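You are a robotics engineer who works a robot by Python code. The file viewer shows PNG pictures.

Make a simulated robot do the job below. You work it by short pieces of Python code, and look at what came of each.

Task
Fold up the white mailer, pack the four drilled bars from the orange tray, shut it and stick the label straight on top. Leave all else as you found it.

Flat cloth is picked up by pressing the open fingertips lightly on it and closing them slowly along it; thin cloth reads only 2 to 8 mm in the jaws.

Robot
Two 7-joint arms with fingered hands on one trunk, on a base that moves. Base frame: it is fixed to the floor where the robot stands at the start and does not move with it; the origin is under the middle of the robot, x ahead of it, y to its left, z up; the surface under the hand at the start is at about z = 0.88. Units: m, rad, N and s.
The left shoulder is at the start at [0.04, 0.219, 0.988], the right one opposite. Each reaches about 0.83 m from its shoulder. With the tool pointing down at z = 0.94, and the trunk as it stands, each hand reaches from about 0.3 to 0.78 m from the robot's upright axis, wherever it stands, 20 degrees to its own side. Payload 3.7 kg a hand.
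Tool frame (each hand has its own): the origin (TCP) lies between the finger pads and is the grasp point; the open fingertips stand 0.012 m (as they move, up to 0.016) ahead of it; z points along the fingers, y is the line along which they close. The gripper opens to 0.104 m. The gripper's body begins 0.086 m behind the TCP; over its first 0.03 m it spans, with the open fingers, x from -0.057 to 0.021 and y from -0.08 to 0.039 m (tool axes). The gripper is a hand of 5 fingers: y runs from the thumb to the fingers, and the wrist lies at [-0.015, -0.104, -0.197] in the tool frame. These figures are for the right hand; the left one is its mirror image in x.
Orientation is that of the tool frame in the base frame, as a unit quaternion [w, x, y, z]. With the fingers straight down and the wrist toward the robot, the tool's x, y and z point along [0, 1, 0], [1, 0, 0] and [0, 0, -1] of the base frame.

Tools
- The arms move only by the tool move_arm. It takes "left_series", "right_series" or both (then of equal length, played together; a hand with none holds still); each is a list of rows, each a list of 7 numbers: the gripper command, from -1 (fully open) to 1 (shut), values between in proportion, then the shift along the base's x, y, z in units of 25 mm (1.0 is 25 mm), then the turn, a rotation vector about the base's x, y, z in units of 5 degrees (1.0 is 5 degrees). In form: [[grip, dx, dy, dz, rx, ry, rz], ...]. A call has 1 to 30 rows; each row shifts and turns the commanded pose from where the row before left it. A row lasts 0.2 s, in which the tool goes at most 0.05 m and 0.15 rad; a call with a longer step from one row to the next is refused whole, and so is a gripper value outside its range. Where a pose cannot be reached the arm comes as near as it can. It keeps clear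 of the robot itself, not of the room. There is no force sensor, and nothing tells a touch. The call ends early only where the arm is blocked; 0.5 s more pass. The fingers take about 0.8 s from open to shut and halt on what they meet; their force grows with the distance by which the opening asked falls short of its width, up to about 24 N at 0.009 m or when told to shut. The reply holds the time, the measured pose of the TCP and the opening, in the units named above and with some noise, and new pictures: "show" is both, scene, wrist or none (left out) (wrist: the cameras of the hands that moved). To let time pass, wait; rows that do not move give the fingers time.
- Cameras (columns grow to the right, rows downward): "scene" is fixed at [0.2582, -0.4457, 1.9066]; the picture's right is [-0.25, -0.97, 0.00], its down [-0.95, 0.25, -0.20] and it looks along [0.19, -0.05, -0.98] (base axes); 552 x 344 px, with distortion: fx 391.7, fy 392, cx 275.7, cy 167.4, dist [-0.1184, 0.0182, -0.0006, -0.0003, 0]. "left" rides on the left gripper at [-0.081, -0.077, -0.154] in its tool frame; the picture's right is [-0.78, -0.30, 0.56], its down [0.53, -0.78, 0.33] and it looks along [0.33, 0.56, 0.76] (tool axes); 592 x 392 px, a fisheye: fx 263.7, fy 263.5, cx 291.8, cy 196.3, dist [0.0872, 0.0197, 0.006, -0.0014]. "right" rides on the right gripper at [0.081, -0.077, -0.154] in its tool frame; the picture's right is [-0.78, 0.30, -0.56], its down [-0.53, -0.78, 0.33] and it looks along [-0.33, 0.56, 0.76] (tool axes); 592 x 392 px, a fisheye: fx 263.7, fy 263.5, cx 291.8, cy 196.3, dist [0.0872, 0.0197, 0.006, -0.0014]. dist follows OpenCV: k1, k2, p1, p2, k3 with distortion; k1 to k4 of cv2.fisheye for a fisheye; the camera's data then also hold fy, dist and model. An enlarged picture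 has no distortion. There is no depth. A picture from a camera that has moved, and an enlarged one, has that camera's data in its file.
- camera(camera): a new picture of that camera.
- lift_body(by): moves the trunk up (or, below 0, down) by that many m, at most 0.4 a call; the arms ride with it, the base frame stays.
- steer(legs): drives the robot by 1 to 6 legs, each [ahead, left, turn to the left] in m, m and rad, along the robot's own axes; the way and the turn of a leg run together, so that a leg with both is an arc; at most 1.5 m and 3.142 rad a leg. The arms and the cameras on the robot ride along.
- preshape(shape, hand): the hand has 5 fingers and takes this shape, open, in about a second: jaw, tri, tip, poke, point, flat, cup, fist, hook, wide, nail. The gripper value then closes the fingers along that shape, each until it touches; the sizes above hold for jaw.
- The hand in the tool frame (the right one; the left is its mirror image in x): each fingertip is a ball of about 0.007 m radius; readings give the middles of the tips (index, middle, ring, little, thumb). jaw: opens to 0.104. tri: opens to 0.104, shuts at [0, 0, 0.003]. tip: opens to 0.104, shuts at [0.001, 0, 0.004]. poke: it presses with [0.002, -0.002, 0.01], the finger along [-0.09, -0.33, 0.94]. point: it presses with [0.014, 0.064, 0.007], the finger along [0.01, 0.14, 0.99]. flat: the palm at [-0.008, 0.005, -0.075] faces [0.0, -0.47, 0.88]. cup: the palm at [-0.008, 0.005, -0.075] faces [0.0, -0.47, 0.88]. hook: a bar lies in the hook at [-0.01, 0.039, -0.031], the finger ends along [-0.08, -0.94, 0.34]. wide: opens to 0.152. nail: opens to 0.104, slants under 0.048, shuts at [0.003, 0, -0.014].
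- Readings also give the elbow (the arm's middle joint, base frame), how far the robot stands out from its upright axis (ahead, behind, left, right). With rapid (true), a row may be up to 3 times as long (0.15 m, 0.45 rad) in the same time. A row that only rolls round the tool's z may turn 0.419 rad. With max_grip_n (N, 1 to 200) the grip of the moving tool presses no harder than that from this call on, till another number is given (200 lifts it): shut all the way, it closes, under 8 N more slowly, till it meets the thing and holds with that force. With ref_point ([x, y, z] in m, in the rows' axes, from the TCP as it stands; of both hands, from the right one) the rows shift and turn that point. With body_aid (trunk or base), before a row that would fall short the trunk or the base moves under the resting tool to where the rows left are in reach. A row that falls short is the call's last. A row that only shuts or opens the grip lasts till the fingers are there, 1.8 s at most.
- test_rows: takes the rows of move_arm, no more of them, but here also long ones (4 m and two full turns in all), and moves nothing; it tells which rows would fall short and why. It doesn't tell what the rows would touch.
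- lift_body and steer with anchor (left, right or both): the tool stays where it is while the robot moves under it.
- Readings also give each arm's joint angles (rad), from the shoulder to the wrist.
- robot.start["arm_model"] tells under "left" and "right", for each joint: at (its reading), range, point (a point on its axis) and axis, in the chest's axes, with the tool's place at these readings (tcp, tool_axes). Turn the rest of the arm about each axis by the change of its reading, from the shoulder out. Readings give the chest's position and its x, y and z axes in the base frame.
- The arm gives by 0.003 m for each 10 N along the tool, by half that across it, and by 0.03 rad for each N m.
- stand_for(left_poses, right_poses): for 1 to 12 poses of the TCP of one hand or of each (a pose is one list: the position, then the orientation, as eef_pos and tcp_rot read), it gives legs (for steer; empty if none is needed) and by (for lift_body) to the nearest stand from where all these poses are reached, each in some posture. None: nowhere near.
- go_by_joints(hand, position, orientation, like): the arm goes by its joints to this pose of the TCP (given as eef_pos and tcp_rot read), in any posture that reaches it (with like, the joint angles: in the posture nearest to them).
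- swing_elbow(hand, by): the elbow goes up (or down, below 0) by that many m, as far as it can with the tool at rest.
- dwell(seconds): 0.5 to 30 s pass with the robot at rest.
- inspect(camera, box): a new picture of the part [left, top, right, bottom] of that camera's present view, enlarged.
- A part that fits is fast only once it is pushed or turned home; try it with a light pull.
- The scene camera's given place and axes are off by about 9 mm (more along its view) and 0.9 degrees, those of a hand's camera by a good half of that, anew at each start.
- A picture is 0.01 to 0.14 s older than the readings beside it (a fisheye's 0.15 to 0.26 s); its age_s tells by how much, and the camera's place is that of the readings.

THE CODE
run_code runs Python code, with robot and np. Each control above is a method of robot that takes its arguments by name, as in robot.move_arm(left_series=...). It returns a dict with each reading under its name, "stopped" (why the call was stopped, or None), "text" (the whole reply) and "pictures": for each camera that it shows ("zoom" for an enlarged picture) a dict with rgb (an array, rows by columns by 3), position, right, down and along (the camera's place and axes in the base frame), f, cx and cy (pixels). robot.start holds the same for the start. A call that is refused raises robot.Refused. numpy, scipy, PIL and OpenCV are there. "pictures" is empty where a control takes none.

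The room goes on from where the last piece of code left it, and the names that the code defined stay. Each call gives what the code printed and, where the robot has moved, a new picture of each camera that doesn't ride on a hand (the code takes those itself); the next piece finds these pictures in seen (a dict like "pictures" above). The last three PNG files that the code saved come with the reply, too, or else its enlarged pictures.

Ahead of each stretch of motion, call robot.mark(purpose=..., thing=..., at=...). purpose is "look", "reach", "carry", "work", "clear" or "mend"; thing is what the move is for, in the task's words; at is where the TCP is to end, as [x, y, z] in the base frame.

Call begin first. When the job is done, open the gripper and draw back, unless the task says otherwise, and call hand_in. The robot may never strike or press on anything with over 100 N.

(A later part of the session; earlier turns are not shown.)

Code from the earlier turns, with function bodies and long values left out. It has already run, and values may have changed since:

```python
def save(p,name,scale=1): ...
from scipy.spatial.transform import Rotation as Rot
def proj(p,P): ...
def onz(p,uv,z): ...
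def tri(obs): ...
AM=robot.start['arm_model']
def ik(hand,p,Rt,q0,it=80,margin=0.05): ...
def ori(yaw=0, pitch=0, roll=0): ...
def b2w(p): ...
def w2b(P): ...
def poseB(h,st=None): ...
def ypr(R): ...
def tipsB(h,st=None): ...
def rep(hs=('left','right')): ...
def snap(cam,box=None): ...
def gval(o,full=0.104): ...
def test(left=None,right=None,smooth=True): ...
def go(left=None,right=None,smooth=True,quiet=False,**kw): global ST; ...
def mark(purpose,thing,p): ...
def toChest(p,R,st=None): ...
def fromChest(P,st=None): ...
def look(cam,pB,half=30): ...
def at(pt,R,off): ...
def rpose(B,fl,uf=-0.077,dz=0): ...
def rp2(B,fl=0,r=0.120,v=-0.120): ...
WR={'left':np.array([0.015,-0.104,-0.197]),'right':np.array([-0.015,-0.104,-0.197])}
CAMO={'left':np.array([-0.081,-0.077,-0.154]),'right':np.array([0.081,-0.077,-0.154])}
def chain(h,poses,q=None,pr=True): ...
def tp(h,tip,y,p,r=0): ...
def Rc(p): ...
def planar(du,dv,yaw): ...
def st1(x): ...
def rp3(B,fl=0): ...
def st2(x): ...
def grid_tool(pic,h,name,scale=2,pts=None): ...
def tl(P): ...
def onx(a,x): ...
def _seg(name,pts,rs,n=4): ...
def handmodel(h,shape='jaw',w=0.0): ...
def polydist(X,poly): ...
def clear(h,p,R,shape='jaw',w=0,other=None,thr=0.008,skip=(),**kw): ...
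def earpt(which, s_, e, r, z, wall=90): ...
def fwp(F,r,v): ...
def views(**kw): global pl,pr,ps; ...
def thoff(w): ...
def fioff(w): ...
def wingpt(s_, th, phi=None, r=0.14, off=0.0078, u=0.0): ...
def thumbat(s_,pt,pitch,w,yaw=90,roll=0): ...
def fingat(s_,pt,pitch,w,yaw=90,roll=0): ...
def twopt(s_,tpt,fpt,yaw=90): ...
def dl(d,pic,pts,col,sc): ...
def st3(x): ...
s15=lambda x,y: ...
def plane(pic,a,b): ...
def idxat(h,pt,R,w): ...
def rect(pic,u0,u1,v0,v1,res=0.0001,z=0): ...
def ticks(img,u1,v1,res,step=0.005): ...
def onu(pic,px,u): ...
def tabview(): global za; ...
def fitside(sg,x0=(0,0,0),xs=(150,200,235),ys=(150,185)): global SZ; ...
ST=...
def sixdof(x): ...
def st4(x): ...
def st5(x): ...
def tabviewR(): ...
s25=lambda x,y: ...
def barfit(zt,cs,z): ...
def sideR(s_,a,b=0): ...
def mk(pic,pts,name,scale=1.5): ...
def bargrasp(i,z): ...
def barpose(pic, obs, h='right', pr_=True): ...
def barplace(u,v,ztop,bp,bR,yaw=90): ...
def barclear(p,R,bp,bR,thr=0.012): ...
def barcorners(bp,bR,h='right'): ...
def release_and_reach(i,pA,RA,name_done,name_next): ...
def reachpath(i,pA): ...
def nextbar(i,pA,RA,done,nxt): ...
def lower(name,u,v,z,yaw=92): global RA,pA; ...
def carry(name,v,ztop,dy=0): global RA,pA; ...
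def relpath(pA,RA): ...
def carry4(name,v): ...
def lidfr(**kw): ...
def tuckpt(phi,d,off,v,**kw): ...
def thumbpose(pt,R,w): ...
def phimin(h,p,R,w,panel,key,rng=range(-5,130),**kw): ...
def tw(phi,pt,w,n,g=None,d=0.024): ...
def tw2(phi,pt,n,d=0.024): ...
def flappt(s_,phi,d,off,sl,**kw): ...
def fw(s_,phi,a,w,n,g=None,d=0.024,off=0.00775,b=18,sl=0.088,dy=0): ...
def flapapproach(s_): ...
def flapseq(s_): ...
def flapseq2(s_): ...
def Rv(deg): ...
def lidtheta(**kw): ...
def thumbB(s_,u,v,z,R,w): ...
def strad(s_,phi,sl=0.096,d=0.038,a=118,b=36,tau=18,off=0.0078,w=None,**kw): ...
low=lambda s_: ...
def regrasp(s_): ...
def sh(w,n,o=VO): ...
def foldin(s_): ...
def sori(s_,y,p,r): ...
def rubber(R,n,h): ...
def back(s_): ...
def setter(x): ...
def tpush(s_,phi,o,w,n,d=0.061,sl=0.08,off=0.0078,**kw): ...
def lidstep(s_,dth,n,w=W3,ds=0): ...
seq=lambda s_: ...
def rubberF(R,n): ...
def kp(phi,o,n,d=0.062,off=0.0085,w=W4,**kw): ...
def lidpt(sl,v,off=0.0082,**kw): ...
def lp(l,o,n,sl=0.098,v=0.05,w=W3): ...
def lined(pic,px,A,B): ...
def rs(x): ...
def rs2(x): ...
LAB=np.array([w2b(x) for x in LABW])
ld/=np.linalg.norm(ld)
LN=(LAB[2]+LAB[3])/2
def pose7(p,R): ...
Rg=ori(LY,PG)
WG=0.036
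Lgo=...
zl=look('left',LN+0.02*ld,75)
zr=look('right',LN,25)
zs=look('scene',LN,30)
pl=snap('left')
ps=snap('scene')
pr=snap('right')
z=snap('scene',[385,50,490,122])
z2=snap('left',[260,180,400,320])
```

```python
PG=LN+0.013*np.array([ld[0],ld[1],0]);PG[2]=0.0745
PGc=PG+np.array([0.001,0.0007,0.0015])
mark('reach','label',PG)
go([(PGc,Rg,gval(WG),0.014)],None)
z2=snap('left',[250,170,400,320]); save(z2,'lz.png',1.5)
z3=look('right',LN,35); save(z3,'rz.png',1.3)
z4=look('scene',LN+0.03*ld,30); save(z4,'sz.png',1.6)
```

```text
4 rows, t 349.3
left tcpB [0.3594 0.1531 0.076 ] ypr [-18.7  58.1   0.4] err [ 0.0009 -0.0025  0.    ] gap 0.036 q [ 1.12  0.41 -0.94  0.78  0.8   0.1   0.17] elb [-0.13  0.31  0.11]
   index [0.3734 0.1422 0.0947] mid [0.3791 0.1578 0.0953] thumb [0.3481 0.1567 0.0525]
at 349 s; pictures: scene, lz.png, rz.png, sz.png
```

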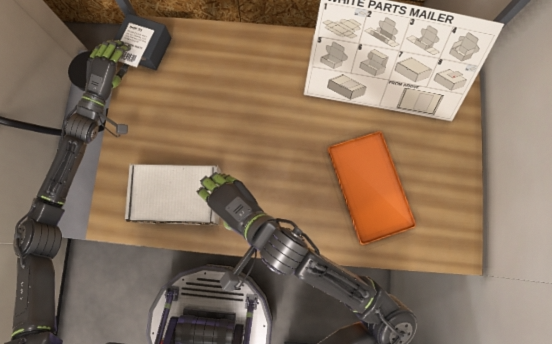

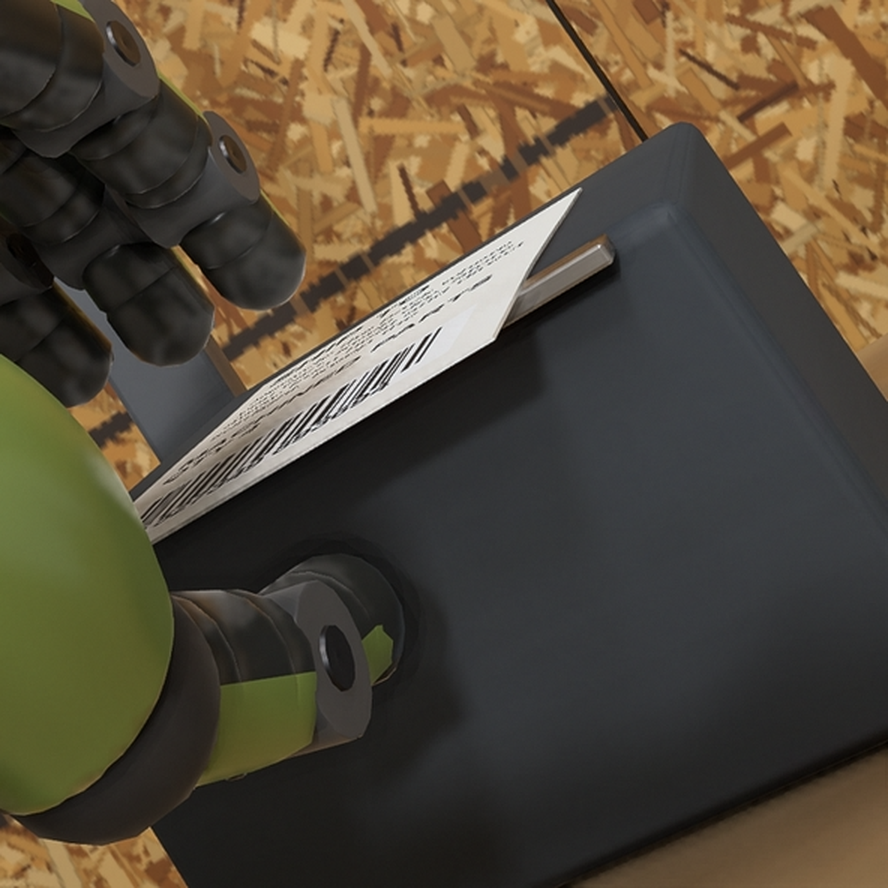

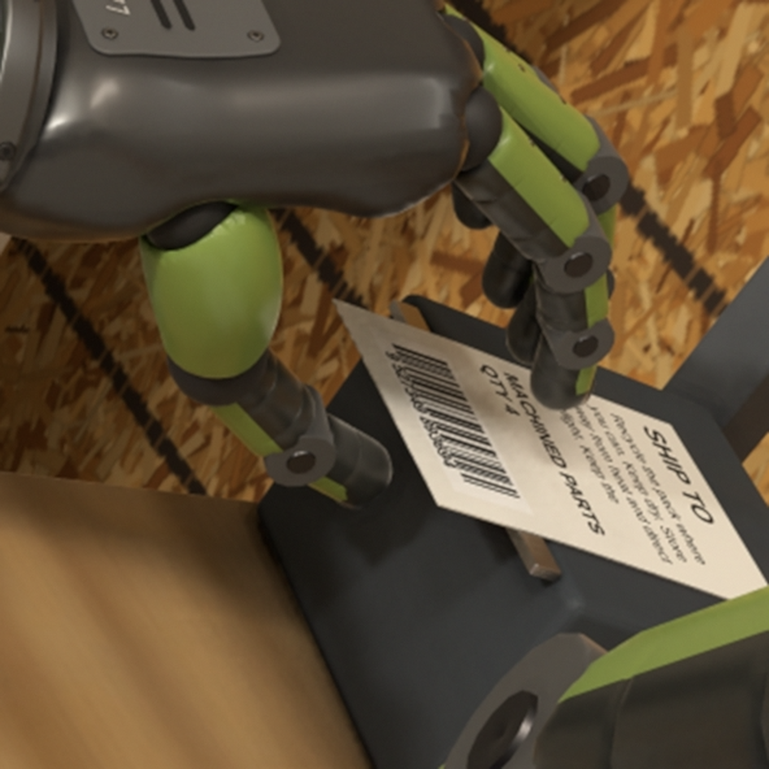

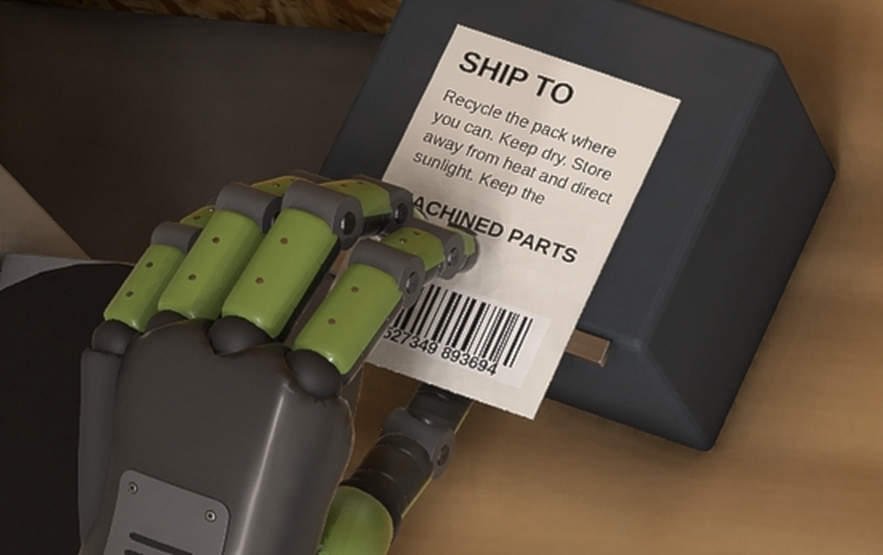

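```python
def px(x,y,s): return np.array([(x+.5)/s-.5,(y+.5)/s-.5])
X,e=tri([(z2,px(496,340,1.5)),(z3,px(438,506,1.3)),(z4,px(533,419,1.6))]);print('nr',w2b(X),e)
X,e=tri([(z2,px(496,340,1.5)),(z4,px(533,419,1.6))]);print('nr l+s',w2b(X),e)
X,e=tri([(z2,px(581,188,1.5)),(z4,px(680,100,1.6))]);print('fr l+s',w2b(X),e)
T=tipsB('left')
# fingertip ball centres as seen
for nm,P,ob in (('index',T[0],[(z2,px(262,265,1.5)),(z3,px(557,383,1.3))]),('thumb',T[4],[(z2,px(350,612,1.5)),(z3,px(362,474,1.3))])):
    X,e=tri(ob);print(nm,P,w2b(X),e)
    for p,uv in ob: print('   proj',proj(p,b2w(P))[0],uv)
X,e=tri([(z2,px(496,340,1.5)),(z3,px(438,506,1.3))]);print('nr l+r',w2b(X),e)
mk(z2,list(T)+list(LAB)+[poseB('left')[0]],'lz.png',1.5)
mk(z3,list(T)+list(LAB)+[poseB('left')[0]],'rz.png',1.3)
```

```text
nr [0.3313 0.1223 0.0716] [np.float64(0.0017298192080074408), np.float64(0.0010544991853449585), np.float64(0.0009671387875939921)]
nr l+s [0.3313 0.1223 0.0724] [np.float64(0.0012617724959148055), np.float64(0.0012617724959149807)]
fr l+s [0.4392 0.0863 0.0735] [np.float64(0.0014870704592080922), np.float64(0.001487070459208178)]
index [0.3734 0.1422 0.0947] [0.373  0.1418 0.0936] [np.float64(0.0010937035455632447), np.float64(0.001093703545563408)]
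   proj [175.3381 175.0962] [174.5 176.5]
   proj [430.6894 287.434 ] [428.3462 294.5   ]
thumb [0.3481 0.1567 0.0525] [0.3497 0.1555 0.0519] [np.float64(0.000904948650655768), np.float64(0.0009049486506555862)]
   proj [230.3822 413.3714] [233.1667 407.8333]
   proj [274.8168 357.2162] [278.3462 364.5   ]
nr l+r [0.3313 0.1228 0.0717] [np.float64(0.0013438263347524161), np.float64(0.0013438263347523313)]
at 349 s; pictures: lz.png, rz.png
```

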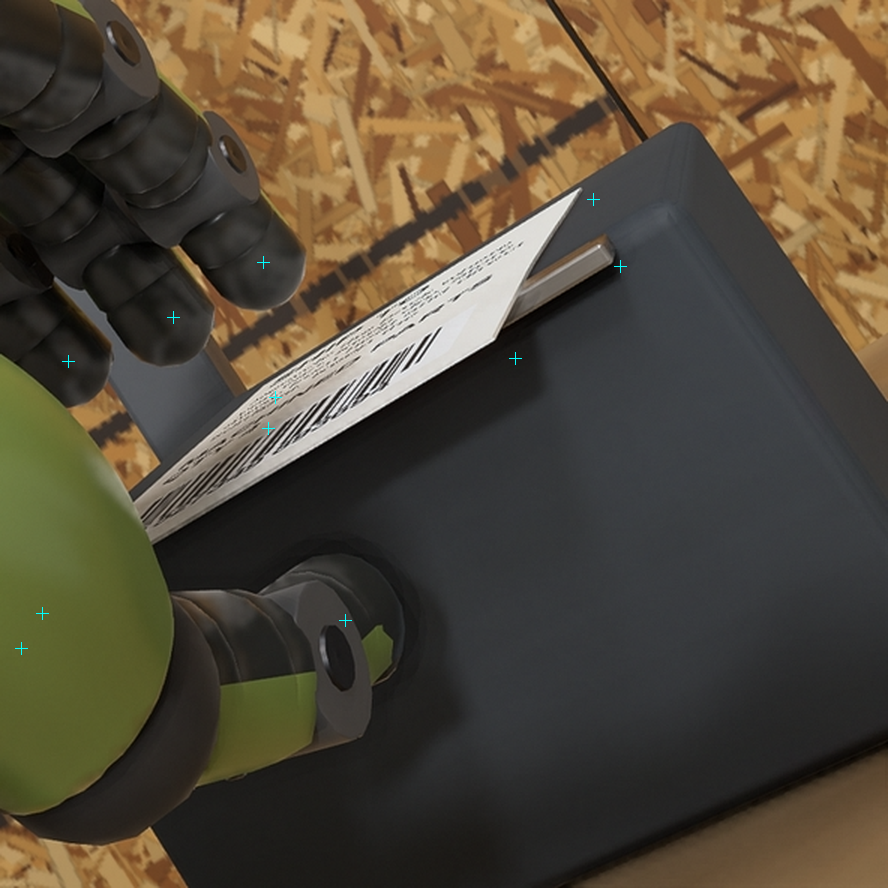

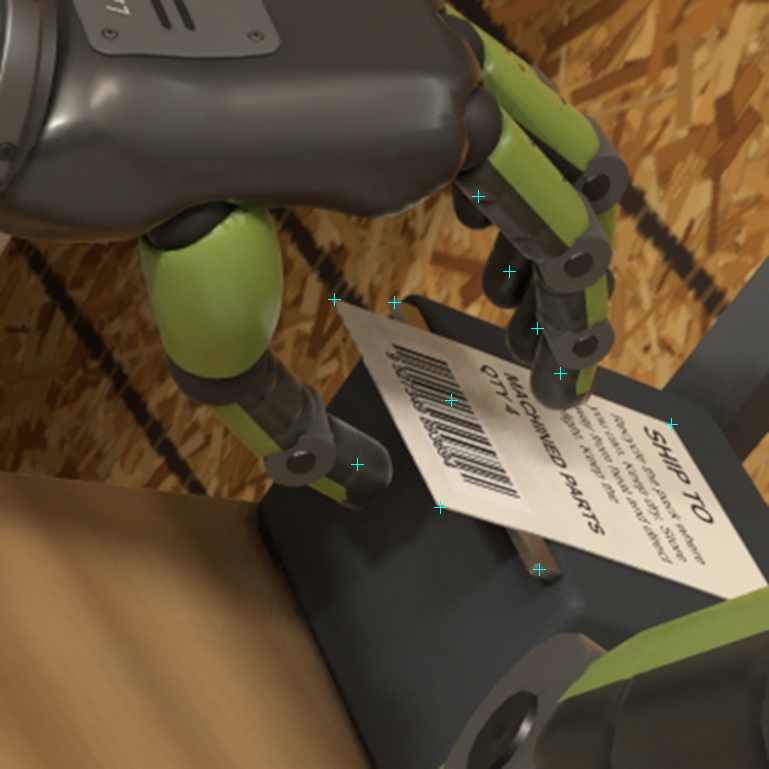

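```python
mark('reach','label',PG)
go([(PGc,Rg,1.0,-4),(PGc,Rg,1.0,-2)],None,max_grip_n=15)
z2=snap('left',[250,170,400,320]); save(z2,'lz.png',1.5)
z3=look('right',LN+0.02*ld,35); save(z3,'rz.png',1.3)
z4=look('scene',LN+0.03*ld,30); save(z4,'sz.png',1.6)
```

```text
6 rows, t 352.6
left tcpB [0.3602 0.1531 0.0785] ypr [-18.7  58.4   0.7] err [ 0.0017 -0.0025  0.0025] gap 0.0039 q [ 1.12  0.41 -0.94  0.78  0.8   0.1   0.17] elb [-0.13  0.31  0.11]
   index [0.3642 0.1461 0.082 ] mid [0.3699 0.1633 0.0829] thumb [0.358  0.154  0.0726]
at 353 s; pictures: scene, lz.png, rz.png, sz.png
```

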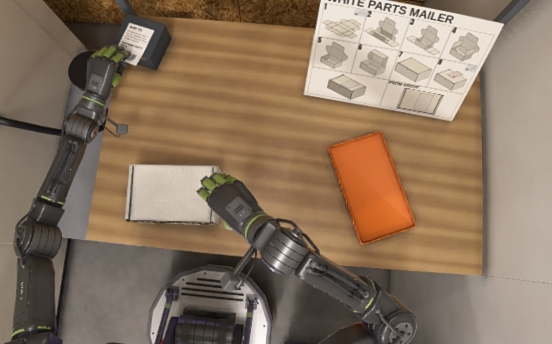

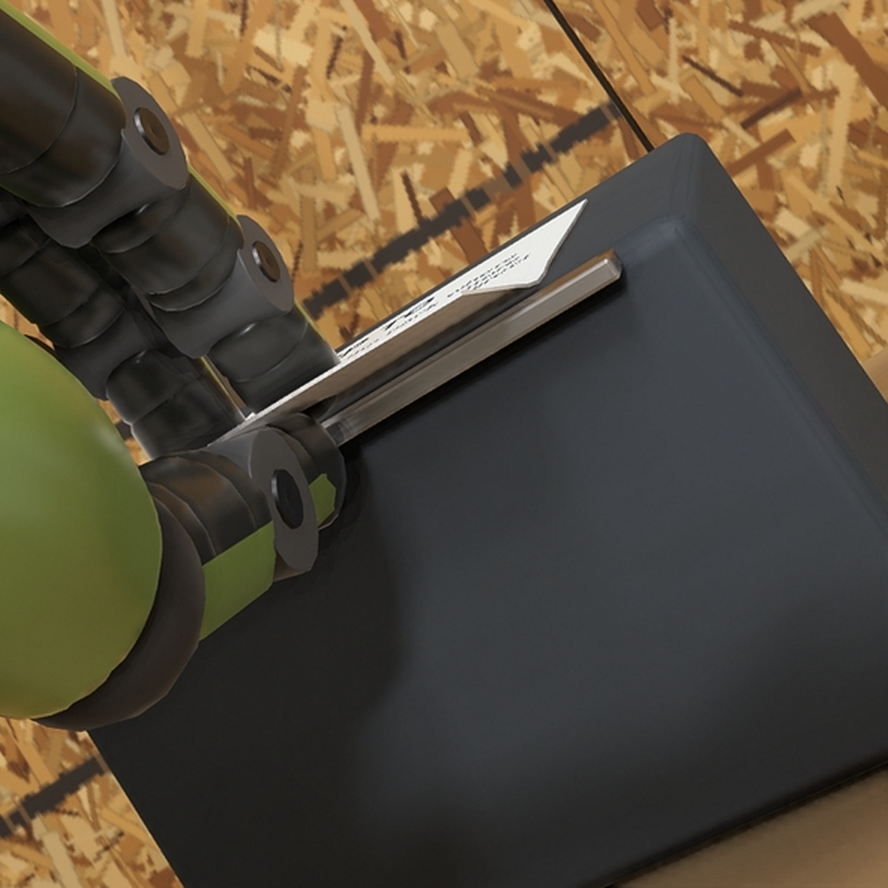

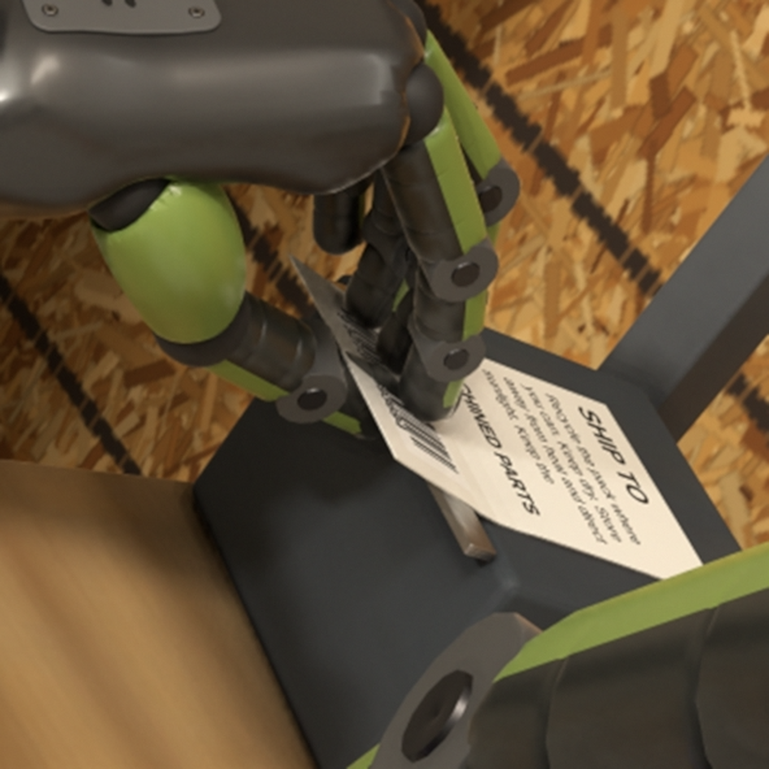

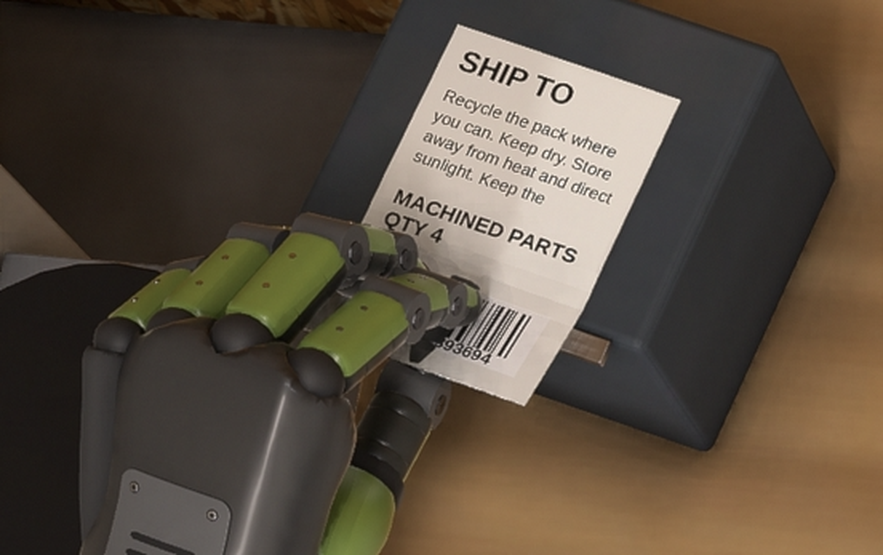

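```python
ldh=np.array([ld[0],ld[1],0]);ldh/=np.linalg.norm(ldh);UP=np.array([0,0,1.])
P1=PGc+0.008*ldh+0.034*UP
P2=PGc+0.017*ldh+0.066*UP
mark('work','label',P2)
test([(P1,Rg,1.0,0.008),(P2,Rg,1.0,0.008)],None)
go([(P1,Rg,1.0,0.008)],None)
z3=look('right',LN+0.05*ld+0.02*UP,40); save(z3,'rz.png',1.3)
z4=look('scene',LN+0.04*ld,34); save(z4,'sz.png',1.6)
z2=snap('left',[230,170,400,340]); save(z2,'lz.png',1.3)
```

```text
9 rows: every row is in reach
left fingertips at the last pose, as now bent (base frame): [[0.847, -0.205, 1.028], [0.857, -0.191, 1.029], [0.863, -0.176, 1.029], [0.862, -0.158, 1.035], [0.843, -0.196, 1.019]]
5 rows, t 354.2
left tcpB [0.3673 0.1525 0.1096] ypr [-18.6  58.    0.3] err [ 0.0011 -0.0006 -0.0004] gap 0.0008 q [ 1.2   0.42 -0.98  0.78  0.81  0.06  0.22] elb [-0.13  0.31  0.13]
   index [0.3709 0.1459 0.112 ] mid [0.376  0.161  0.1123] thumb [0.366  0.1529 0.104 ]
at 354 s; pictures: scene, rz.png, sz.png, lz.png
```

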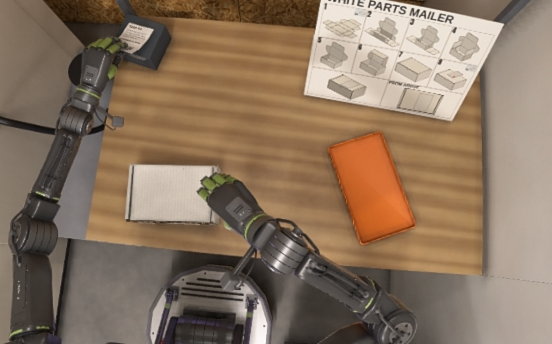

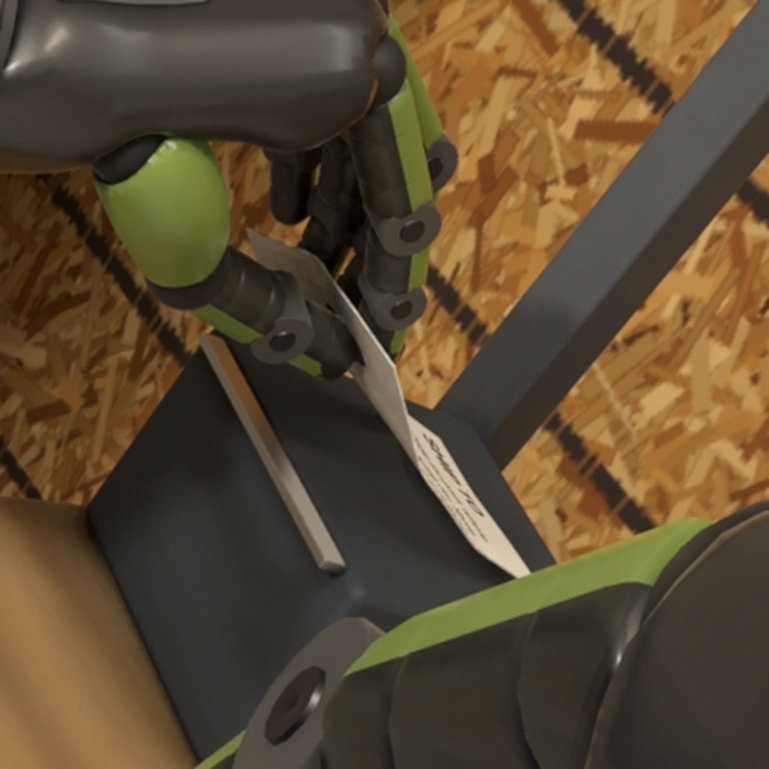

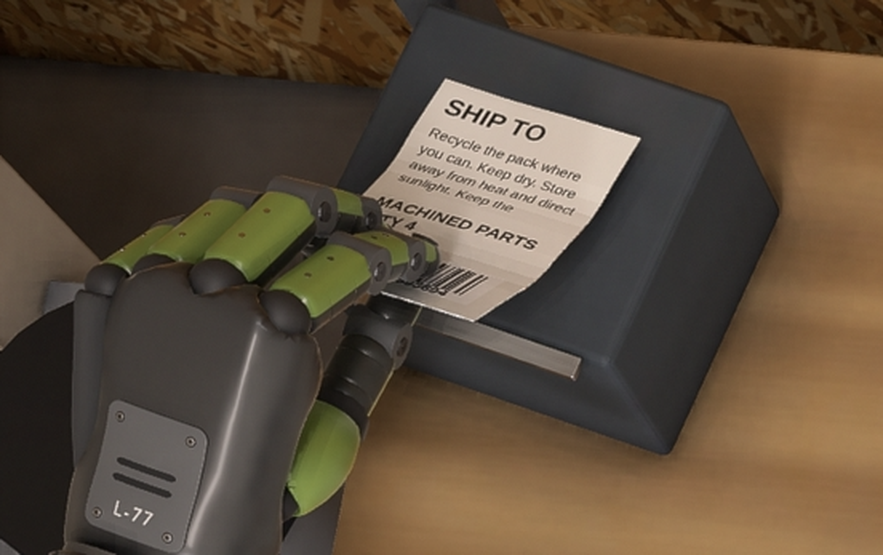

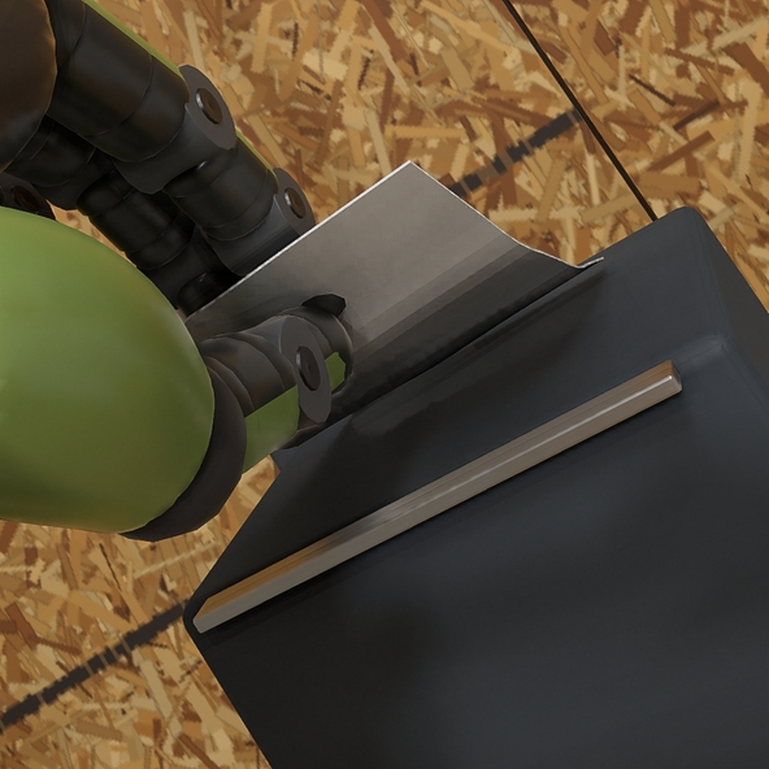

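```python
for nm,q in (('fl',px(445,79,1.6)),('fr',px(640,137,1.6))):
    print(nm,w2b(onz(z4,q,0.882+0.072)[0]))
X,e=tri([(z2,px(604,259,1.3)),(z4,px(640,137,1.6))]);print('fr l+s',w2b(X),e)
X,e=tri([(z2,px(411,162,1.3)),(z4,px(474,321,1.6)),(z3,px(326,268,1.3))]);print('nr',w2b(X),e)
P3=np.array([0.345,0.150,0.19]);P4=np.array([0.22,0.10,0.225])
R4=ori(-10,62,0)
chain('left',[(P2,Rg),(P3,Rg),(P4,R4),(np.array([0.08,0.03,0.225]),ori(-5,62,0)),(np.array([0.0,-0.02,0.18]),ori(0,62,0)),(np.array([-0.045,-0.02,0.11]),ori(0,70,0))]);
```

```text
fl [0.464 0.158 0.072]
fr [0.4431 0.0865 0.072 ]
fr l+s [0.4429 0.087  0.0729] [np.float64(0.0007400176750128183), np.float64(0.0007400176750126524)]
nr [0.3342 0.1261 0.1265] [np.float64(0.006772192209534018), np.float64(0.01270528369005049), np.float64(0.01712873156265789)]
[0.375 0.15  0.142] [ 1.27  0.41 -1.01  0.76  0.83  0.01  0.24] e 0.0001 m 0.72 wr [0.17 0.23 0.16] elb [-0.12  0.31  0.15] cam [0.19 0.13 0.16]
[0.345 0.15  0.19 ] [ 1.14  0.42 -0.65  1.05  0.67 -0.27  0.14] e 0.0000 m 0.82 wr [0.14 0.23 0.21] elb [-0.13  0.32  0.12] cam [0.16 0.13 0.21]
[0.22  0.1   0.225] [ 0.77  0.18 -0.29  1.77 -0.05 -0.78  0.36] e 0.0000 m 0.58 wr [0.   0.15 0.23] elb [-0.17  0.25  0.01] cam [0.04 0.05 0.23]
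[0.08  0.03  0.225] [ 0.56 -0.07 -0.49  2.21 -0.51 -1.15  0.37] e 0.0000 m 0.30 wr [-0.14  0.06  0.23] elb [-0.23  0.18 -0.03] cam [-0.1  -0.04  0.23]
[ 0.   -0.02  0.18] [ 0.31 -0.2  -0.81  2.27 -1.01 -1.17  0.49] e 0.0001 m 0.20 wr [-0.22 -0.01  0.18] elb [-0.31  0.13 -0.06] cam [-0.17 -0.1   0.18]
[-0.045 -0.02   0.11 ] [ 0.05  0.   -0.96  2.23 -1.44 -0.99  0.94] e 0.0000 m 0.28 wr [-0.27 -0.    0.08] elb [-0.39  0.2  -0.09] cam [-0.22 -0.1   0.09]
at 354 s; pictures: none, as the robot has not moved
```

```python
P2=PGc+0.016*ldh+0.075*UP
P3=np.array([0.355,0.152,0.185]);P4=np.array([0.29,0.145,0.215])
mark('carry','label',P4)
go([(P2,Rg,1.0,0.010),(P3,Rg,1.0,0.016),(P4,ori(-15,58,0),1.0,0.022)],None)
pc=poseB('left')[0]+np.array([0.03,0,-0.035])
z3=look('right',pc,45); save(z3,'rz.png',1.3)
z4=look('scene',pc,34); save(z4,'sz.png',1.6)
z2=snap('left',[230,170,420,360]); save(z2,'lz.png',1.3)
```

```text
10 rows, t 356.7
left tcpB [0.2888 0.1441 0.2145] ypr [-15.1  58.   -0.2] err [-0.0012 -0.0009 -0.0005] gap 0.0005 q [ 0.99  0.43 -0.48  1.42  0.32 -0.55  0.39] elb [-0.15  0.33  0.08]
   index [0.2924 0.1371 0.2174] mid [0.297  0.1532 0.2171] thumb [0.2874 0.1445 0.2089]
at 357 s; pictures: scene, rz.png, sz.png, lz.png
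```

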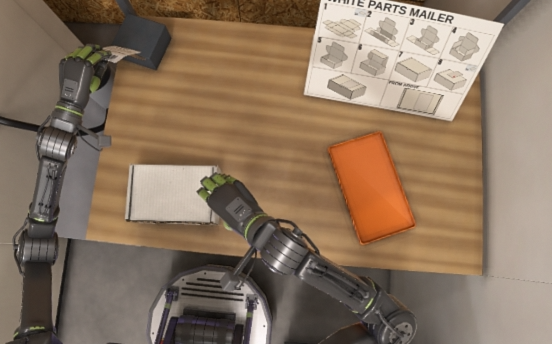

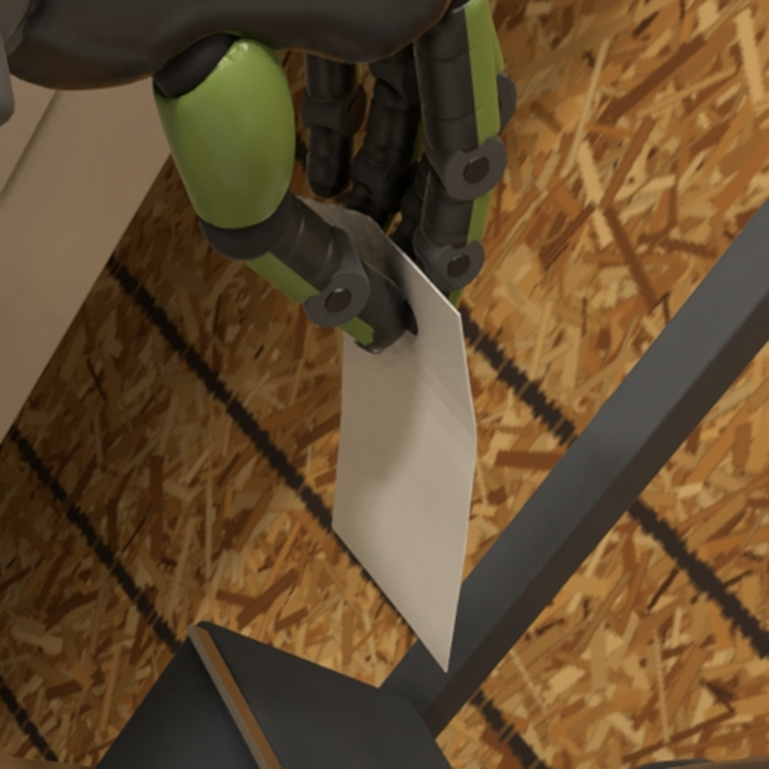

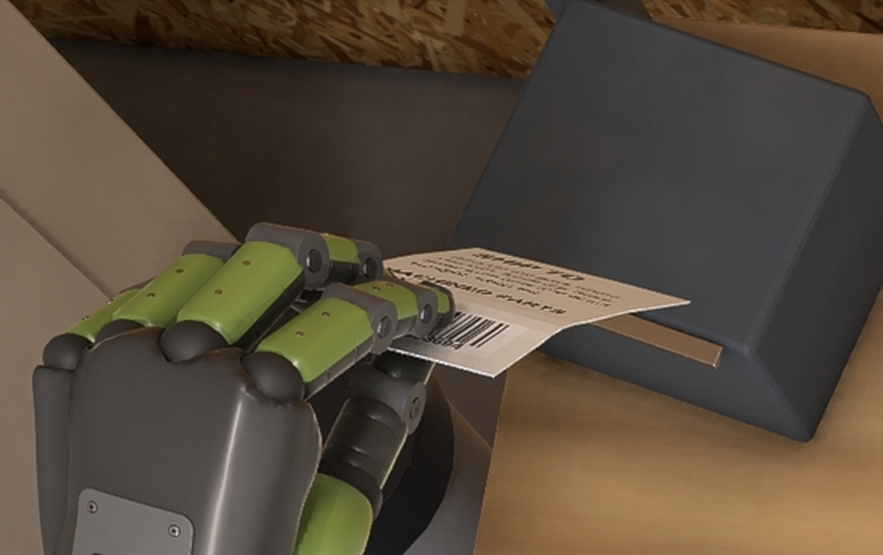

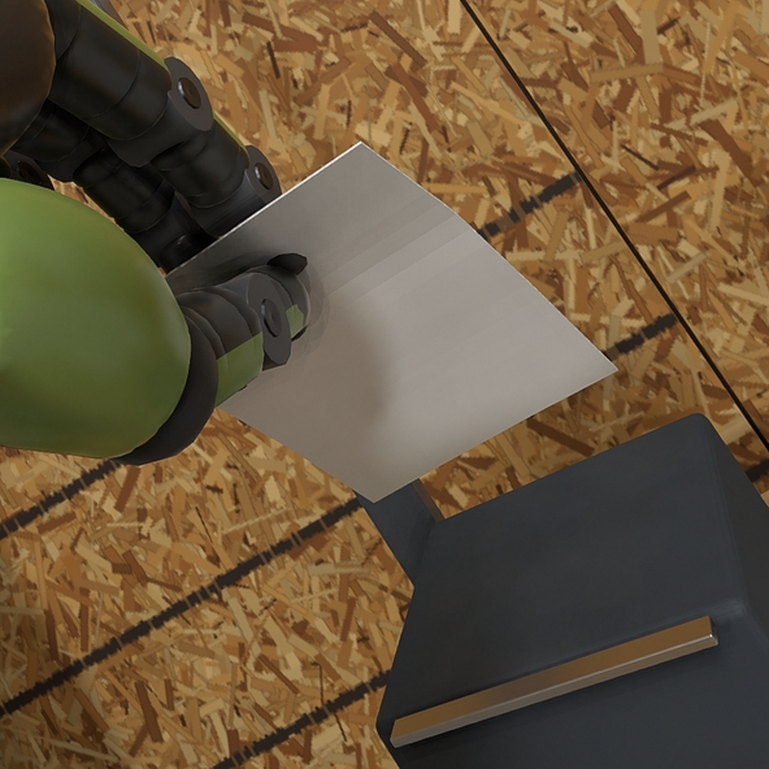

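```python
obs={'nr':[(z2,px(361,142,1.3)),(z3,px(460,316,1.3)),(z4,px(494,376,1.6))],
 'kr':[(z2,px(455,213,1.3)),(z3,px(475,430,1.3)),(z4,px(563,329,1.6))],
 'fr':[(z2,px(617,368,1.3)),(z3,px(446,672,1.3)),(z4,px(691,302,1.6))],
 'fl':[(z2,px(374,503,1.3)),(z3,px(332,526,1.3)),(z4,px(473,248,1.6))]}
pL,RL=poseB('left');LC={}
for k,o in obs.items():
    X,e=tri(o);P=w2b(X);LC[k]=RL.T@(P-pL);print(k,P,np.round(e,4),'tool',LC[k])
def el(v): return np.degrees(np.arctan2(v[2],np.hypot(v[0],v[1]))).round(1),np.degrees(np.arctan2(v[1],v[0])).round(1),np.linalg.norm(v).round(4)
print('near seg',el(RL@(LC['kr']-LC['nr'])),'far seg',el(RL@(LC['fr']-LC['kr'])),'far edge',el(RL@(LC['fl']-LC['fr'])))
print(np.array(ST['left_fingertips']))
```

```text
nr [0.2683 0.1088 0.2274] [0.0017 0.0016 0.0006] tool [-0.0395  0.0053 -0.0157]
kr [0.2952 0.1007 0.2045] [0.001  0.0002 0.0009] tool [-0.0402  0.0007  0.0202]
fr [0.338  0.0858 0.1435] [0.0024 0.0016 0.0011] tool [-0.0433 -0.0271  0.0909]
fl [0.3569 0.1594 0.1402] [0.0015 0.0019 0.001 ] tool [ 0.0326 -0.0302  0.0917]
near seg (np.float64(-39.2), np.float64(-16.8), np.float64(0.0362)) far seg (np.float64(-53.4), np.float64(-19.3), np.float64(0.076)) far edge (np.float64(-2.5), np.float64(75.6), np.float64(0.076))
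[[-0.0059  0.0053  0.003 ]
 [ 0.0109  0.0052  0.0033]
 [ 0.0271  0.0004 -0.0018]
 [ 0.0422  0.0031 -0.0125]
 [ 0.     -0.0055  0.0018]]
at 357 s; pictures: none, as the robot has not moved
```

```python
# thumb geometry in tool frame
for nm,o in {'tj':[(z2,px(273,318,1.3)),(z3,px(338,298,1.3))]}.items():
    X,e=tri(o);print(nm,RL.T@(w2b(X)-pL),e)
def segd(a,b):
    P=a+np.linspace(0,1,25)[:,None]*(b-a)
    d=np.stack([np.maximum(-0.13-P[:,0],0),np.maximum(P[:,1]-0.24,0),np.maximum(P[:,2],0)],1)
    return np.linalg.norm(d,axis=1).min()
from scipy.spatial.transform import Slerp
def sim(h,way,n=8,q=None,start=None):
    q=np.array(ST[h+'_joint angles']) if q is None else q
    lo,hi=np.array(AM[h]['range']).T
    p0,R0=poseB(h) if start is None else start
    for p,R in way:
        sl=Slerp([0,1],Rot.from_matrix([R0,R]));md=9;mm=9
        for t in np.linspace(0,1,n+1)[1:]:
            pp=p0+t*(p-p0);RR=sl(t).as_matrix()
            q,e,pts=ik(h,*toChest(pp,RR),q);E_=fromChest(pts[3]);W_=pp+RR@WR[h]
            md=min(md,segd(E_,W_));mm=min(mm,np.minimum(q-lo,hi-q).min())
        print(np.round(p,3),q.round(2),'e %.4f m %.2f'%(e,mm),'elb',E_.round(2),'wr',W_.round(2),'table dist %.3f'%md)
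        p0,R0=p,R
    return q
print('sh',fromChest(ik('left',*toChest(pL,RL),np.array(ST['left_joint angles']))[2][1]))
A=np.array
sim('left',[(A([0.13,0.14,0.22]),ori(-15,58,0)),(A([0.03,0.06,0.21]),ori(-10,60,0)),(A([0.0,-0.019,0.17]),ori(0,62,2)),(A([-0.04,-0.019,0.105]),ori(0,62,2))]);
print()
sim('left',[(A([0.13,0.10,0.22]),ori(-22,55,0)),(A([0.03,0.03,0.21]),ori(-15,56,0)),(A([0.0,-0.019,0.17]),ori(0,58,2)),(A([-0.04,-0.019,0.105]),ori(0,58,2))]);
```

```text
tj [-0.0087 -0.0138 -0.0134] [np.float64(0.0007765402297765104), np.float64(0.0007765402297765169)]
sh [-0.4101  0.2204  0.226 ]
[0.13 0.14 0.22] [ 0.68  0.55 -0.33  2.14  0.19 -0.96  0.54] e 0.0000 m 0.38 elb [-0.21  0.37  0.02] wr [-0.08  0.21  0.24] table dist 0.116
[0.03 0.06 0.21] [ 0.59  0.27 -0.59  2.44 -0.32 -1.33  0.58] e 0.0000 m 0.07 elb [-0.22  0.28 -0.02] wr [-0.19  0.11  0.22] table dist 0.087
[ 0.    -0.019  0.17 ] [ 0.51  0.   -0.95  2.26 -0.95 -1.41  0.66] e 0.0000 m 0.08 elb [-0.25  0.19 -0.05] wr [-0.22 -0.    0.17] table dist 0.088
[-0.04  -0.019  0.105] [ 0.33  0.1  -1.11  2.27 -1.16 -1.38  0.84] e 0.0000 m 0.24 elb [-0.3   0.23 -0.07] wr [-0.26 -0.    0.11] table dist 0.117

[0.13 0.1  0.22] [ 0.77  0.54 -0.42  2.09  0.32 -0.95  0.52] e 0.0000 m 0.43 elb [-0.19  0.36  0.04] wr [-0.07  0.2   0.25] table dist 0.118
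[0.03 0.03 0.21] [ 0.7   0.27 -0.64  2.4  -0.19 -1.39  0.62] e 0.0000 m 0.11 elb [-0.19  0.28  0.  ] wr [-0.18  0.1   0.23] table dist 0.070
[ 0.    -0.019  0.17 ] [ 0.63  0.03 -1.    2.27 -0.84 -1.58  0.69] e 0.0000 m 0.11 elb [-0.21  0.2  -0.02] wr [-0.22 -0.    0.19] table dist 0.068
[-0.04  -0.019  0.105] [ 0.46  0.12 -1.17  2.29 -1.04 -1.56  0.84] e 0.0000 m 0.22 elb [-0.26  0.23 -0.05] wr [-0.26 -0.    0.12] table dist 0.090
at 357 s; pictures: none, as the robot has not moved
```

```python
wax=LC['fl']-LC['fr'];wax/=np.linalg.norm(wax)
def Rlab(pitch,yaw=0):
    R=ori(yaw,pitch,0);a=R@wax;b=Rot.from_euler('z',yaw,degrees=True).apply([0,1,0])
    ax=np.cross(a,b);return Rot.from_rotvec(ax/np.linalg.norm(ax)*np.arcsin(np.linalg.norm(ax))).as_matrix()@R
FC=(LC['fl']+LC['fr'])/2
Rh=Rlab(62);print(ypr(Rh))
FT=A([0.059,-0.021,0.079])
PH=at(FT+A([-0.001,0,0.016]),Rh,FC);print(PH)
wayL=[(A([0.15,0.13,0.215]),ori(-15,58,0)),(A([0.055,0.04,0.195]),ori(-9,60,1)),(PH,Rh)]
q=sim('left',wayL+[(A([-0.035,-0.02,0.105]),Rh)])
Rp=ori(65,12,0)
PW=A([0.05,-0.125,0.165])
sim('right',[(PW,ori(62,14,2)),(A([0.04,-0.021,0.115]),Rp),(A([0.04,-0.021,0.085]),Rp),(A([0.0,-0.021,0.085]),Rp),(A([-0.04,-0.021,0.085]),Rp)]);
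print(clear('right',PW,ori(62,14,2),'jaw',0,other=('left',PH,Rh,'jaw',0)))
print(clear('right',A([0.04,-0.021,0.089]),Rp,'jaw',0,other=('left',A([-0.035,-0.02,0.105]),Rh,'jaw',0)))
print(clear('left',A([-0.035,-0.02,0.105]),Rh,'jaw',0,thr=0.03))
print('cams',A([0.04,-0.021,0.089])+Rp@CAMO['right'],A([-0.035,-0.02,0.105])+Rh@CAMO['left'],PW+ori(62,14,2)@CAMO['right'],PH+Rh@CAMO['left'])
test([(p,R,1.0,0.03) for p,R in wayL],[(PW,ori(62,14,2),1.0,0.02)]);
```

```text
[-0.5273 61.9891  2.3621]
[-0.0091 -0.0179  0.1633]
[0.15  0.13  0.215] [ 0.71  0.5  -0.36  2.06  0.16 -0.91  0.53] e 0.0000 m 0.46 elb [-0.2   0.35  0.02] wr [-0.06  0.2   0.23] table dist 0.111
[0.055 0.04  0.195] [ 0.57  0.2  -0.61  2.32 -0.41 -1.23  0.57] e 0.0000 m 0.19 elb [-0.22  0.26 -0.03] wr [-0.16  0.09  0.2 ] table dist 0.077
[-0.009 -0.018  0.163] [ 0.43 -0.02 -0.94  2.29 -0.98 -1.35  0.63] e 0.0000 m 0.18 elb [-0.27  0.19 -0.06] wr [-0.23 -0.    0.16] table dist 0.088
[-0.035 -0.02   0.105] [ 0.29  0.08 -1.06  2.27 -1.16 -1.3   0.81] e 0.0002 m 0.23 elb [-0.31  0.22 -0.08] wr [-0.26 -0.    0.11] table dist 0.131
[ 0.05  -0.125  0.165] [ 1.4   0.71 -0.97  1.6   1.74 -1.21 -0.3 ] e 0.0000 m 0.46 elb [-0.21 -0.43  0.2 ] wr [-0.   -0.27  0.33] table dist 0.210
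[ 0.04  -0.021  0.115] [ 1.38  0.52 -1.11  1.66  1.54 -1.1  -0.13] e 0.0000 m 0.81 elb [-0.17 -0.38  0.18] wr [-0.01 -0.16  0.29] table dist 0.186
[ 0.04  -0.021  0.085] [ 1.32  0.53 -1.13  1.67  1.5  -1.05 -0.15] e 0.0000 m 0.84 elb [-0.17 -0.38  0.17] wr [-0.01 -0.16  0.26] table dist 0.172
[ 0.    -0.021  0.085] [ 1.31  0.6  -1.13  1.85  1.45 -1.05 -0.02] e 0.0000 m 0.66 elb [-0.19 -0.4   0.16] wr [-0.05 -0.16  0.26] table dist 0.172
[-0.04  -0.021  0.085] [ 1.29  0.65 -1.13  2.02  1.4  -1.05  0.11] e 0.0000 m 0.50 elb [-0.2  -0.41  0.16] wr [-0.09 -0.16  0.26] table dist 0.174
 | other index-index 87
ring/B:5(z91) index/lid:0(z87) middle/lid:0(z87) ring/lid:4(z91) thumb/lid:-2(z84) | other cam-palm 38
thumb/F:7(z96) index/lid:23(z109) middle/lid:24(z110) ring/lid:27(z113) thumb/lid:7(z95) thumb/tuck:7(z95)
cams [-0.0788 -0.084   0.2236] [-0.2079 -0.0995  0.106 ] [-0.07   -0.188   0.2985] [-0.182  -0.0974  0.1643]
13 rows: every row is in reach
left fingertips at the last pose, as now bent (base frame): [[0.433, -0.262, 1.048], [0.437, -0.246, 1.049], [0.437, -0.229, 1.048], [0.433, -0.212, 1.056], [0.429, -0.254, 1.04]]
right fingertips at the last pose, as now bent (base frame): [[0.483, -0.338, 1.055], [0.495, -0.35, 1.054], [0.508, -0.361, 1.058], [0.517, -0.374, 1.07], [0.43, -0.401, 1.035]]
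at 357 s; pictures: scene
```

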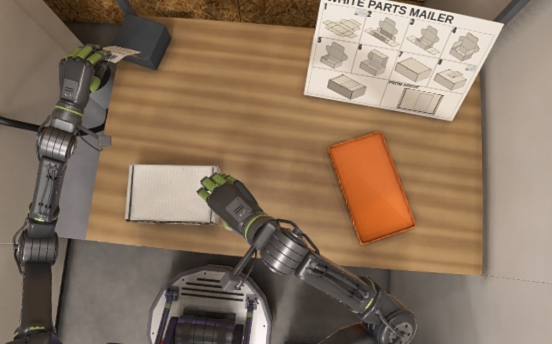

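```python
PW=A([0.05,-0.135,0.165]);RW_=ori(68,14,2)
mark('carry','label',PH)
go([(wayL[0][0],wayL[0][1],1.0,0.035),(wayL[1][0],wayL[1][1],1.0,0.03),(PH,Rh,1.0,0.018)],[(PW,RW_,1.0,0.012)])
pc=A([0.0,-0.01,0.09])
z3=look('right',pc,110); save(z3,'rz.png',1.5)
z4=look('scene',pc,40); save(z4,'sz.png',1.8)
z2=look('left',A([0.02,-0.02,0.10]),110); save(z2,'lz.png',1.5)
```

```text
14 rows, t 360.8
left tcpB [-0.0086 -0.0181  0.1636] ypr [-0.4 62.   2.4] err [ 0.0005 -0.0003  0.0003] gap 0.0004 q [ 0.57  0.08 -1.03  2.29 -0.93 -1.5   0.72] elb [-0.24  0.22 -0.03]
   index [-0.0035 -0.0242  0.1666] mid [-0.0032 -0.0074  0.1671] thumb [-0.0096 -0.0179  0.1579]
right tcpB [ 0.05   -0.1348  0.1654] ypr [68.2 14.1  2.1] err [-0.      0.0002  0.0004] gap 0.0001 q [ 1.41  0.69 -0.95  1.51  1.83 -1.29 -0.45] elb [-0.2  -0.42  0.2 ]
   index [ 0.0442 -0.1301  0.163 ] mid [ 0.062  -0.1339  0.1628] thumb [ 0.0533 -0.1324  0.1663]
at 361 s; pictures: scene, rz.png, sz.png, lz.png
```

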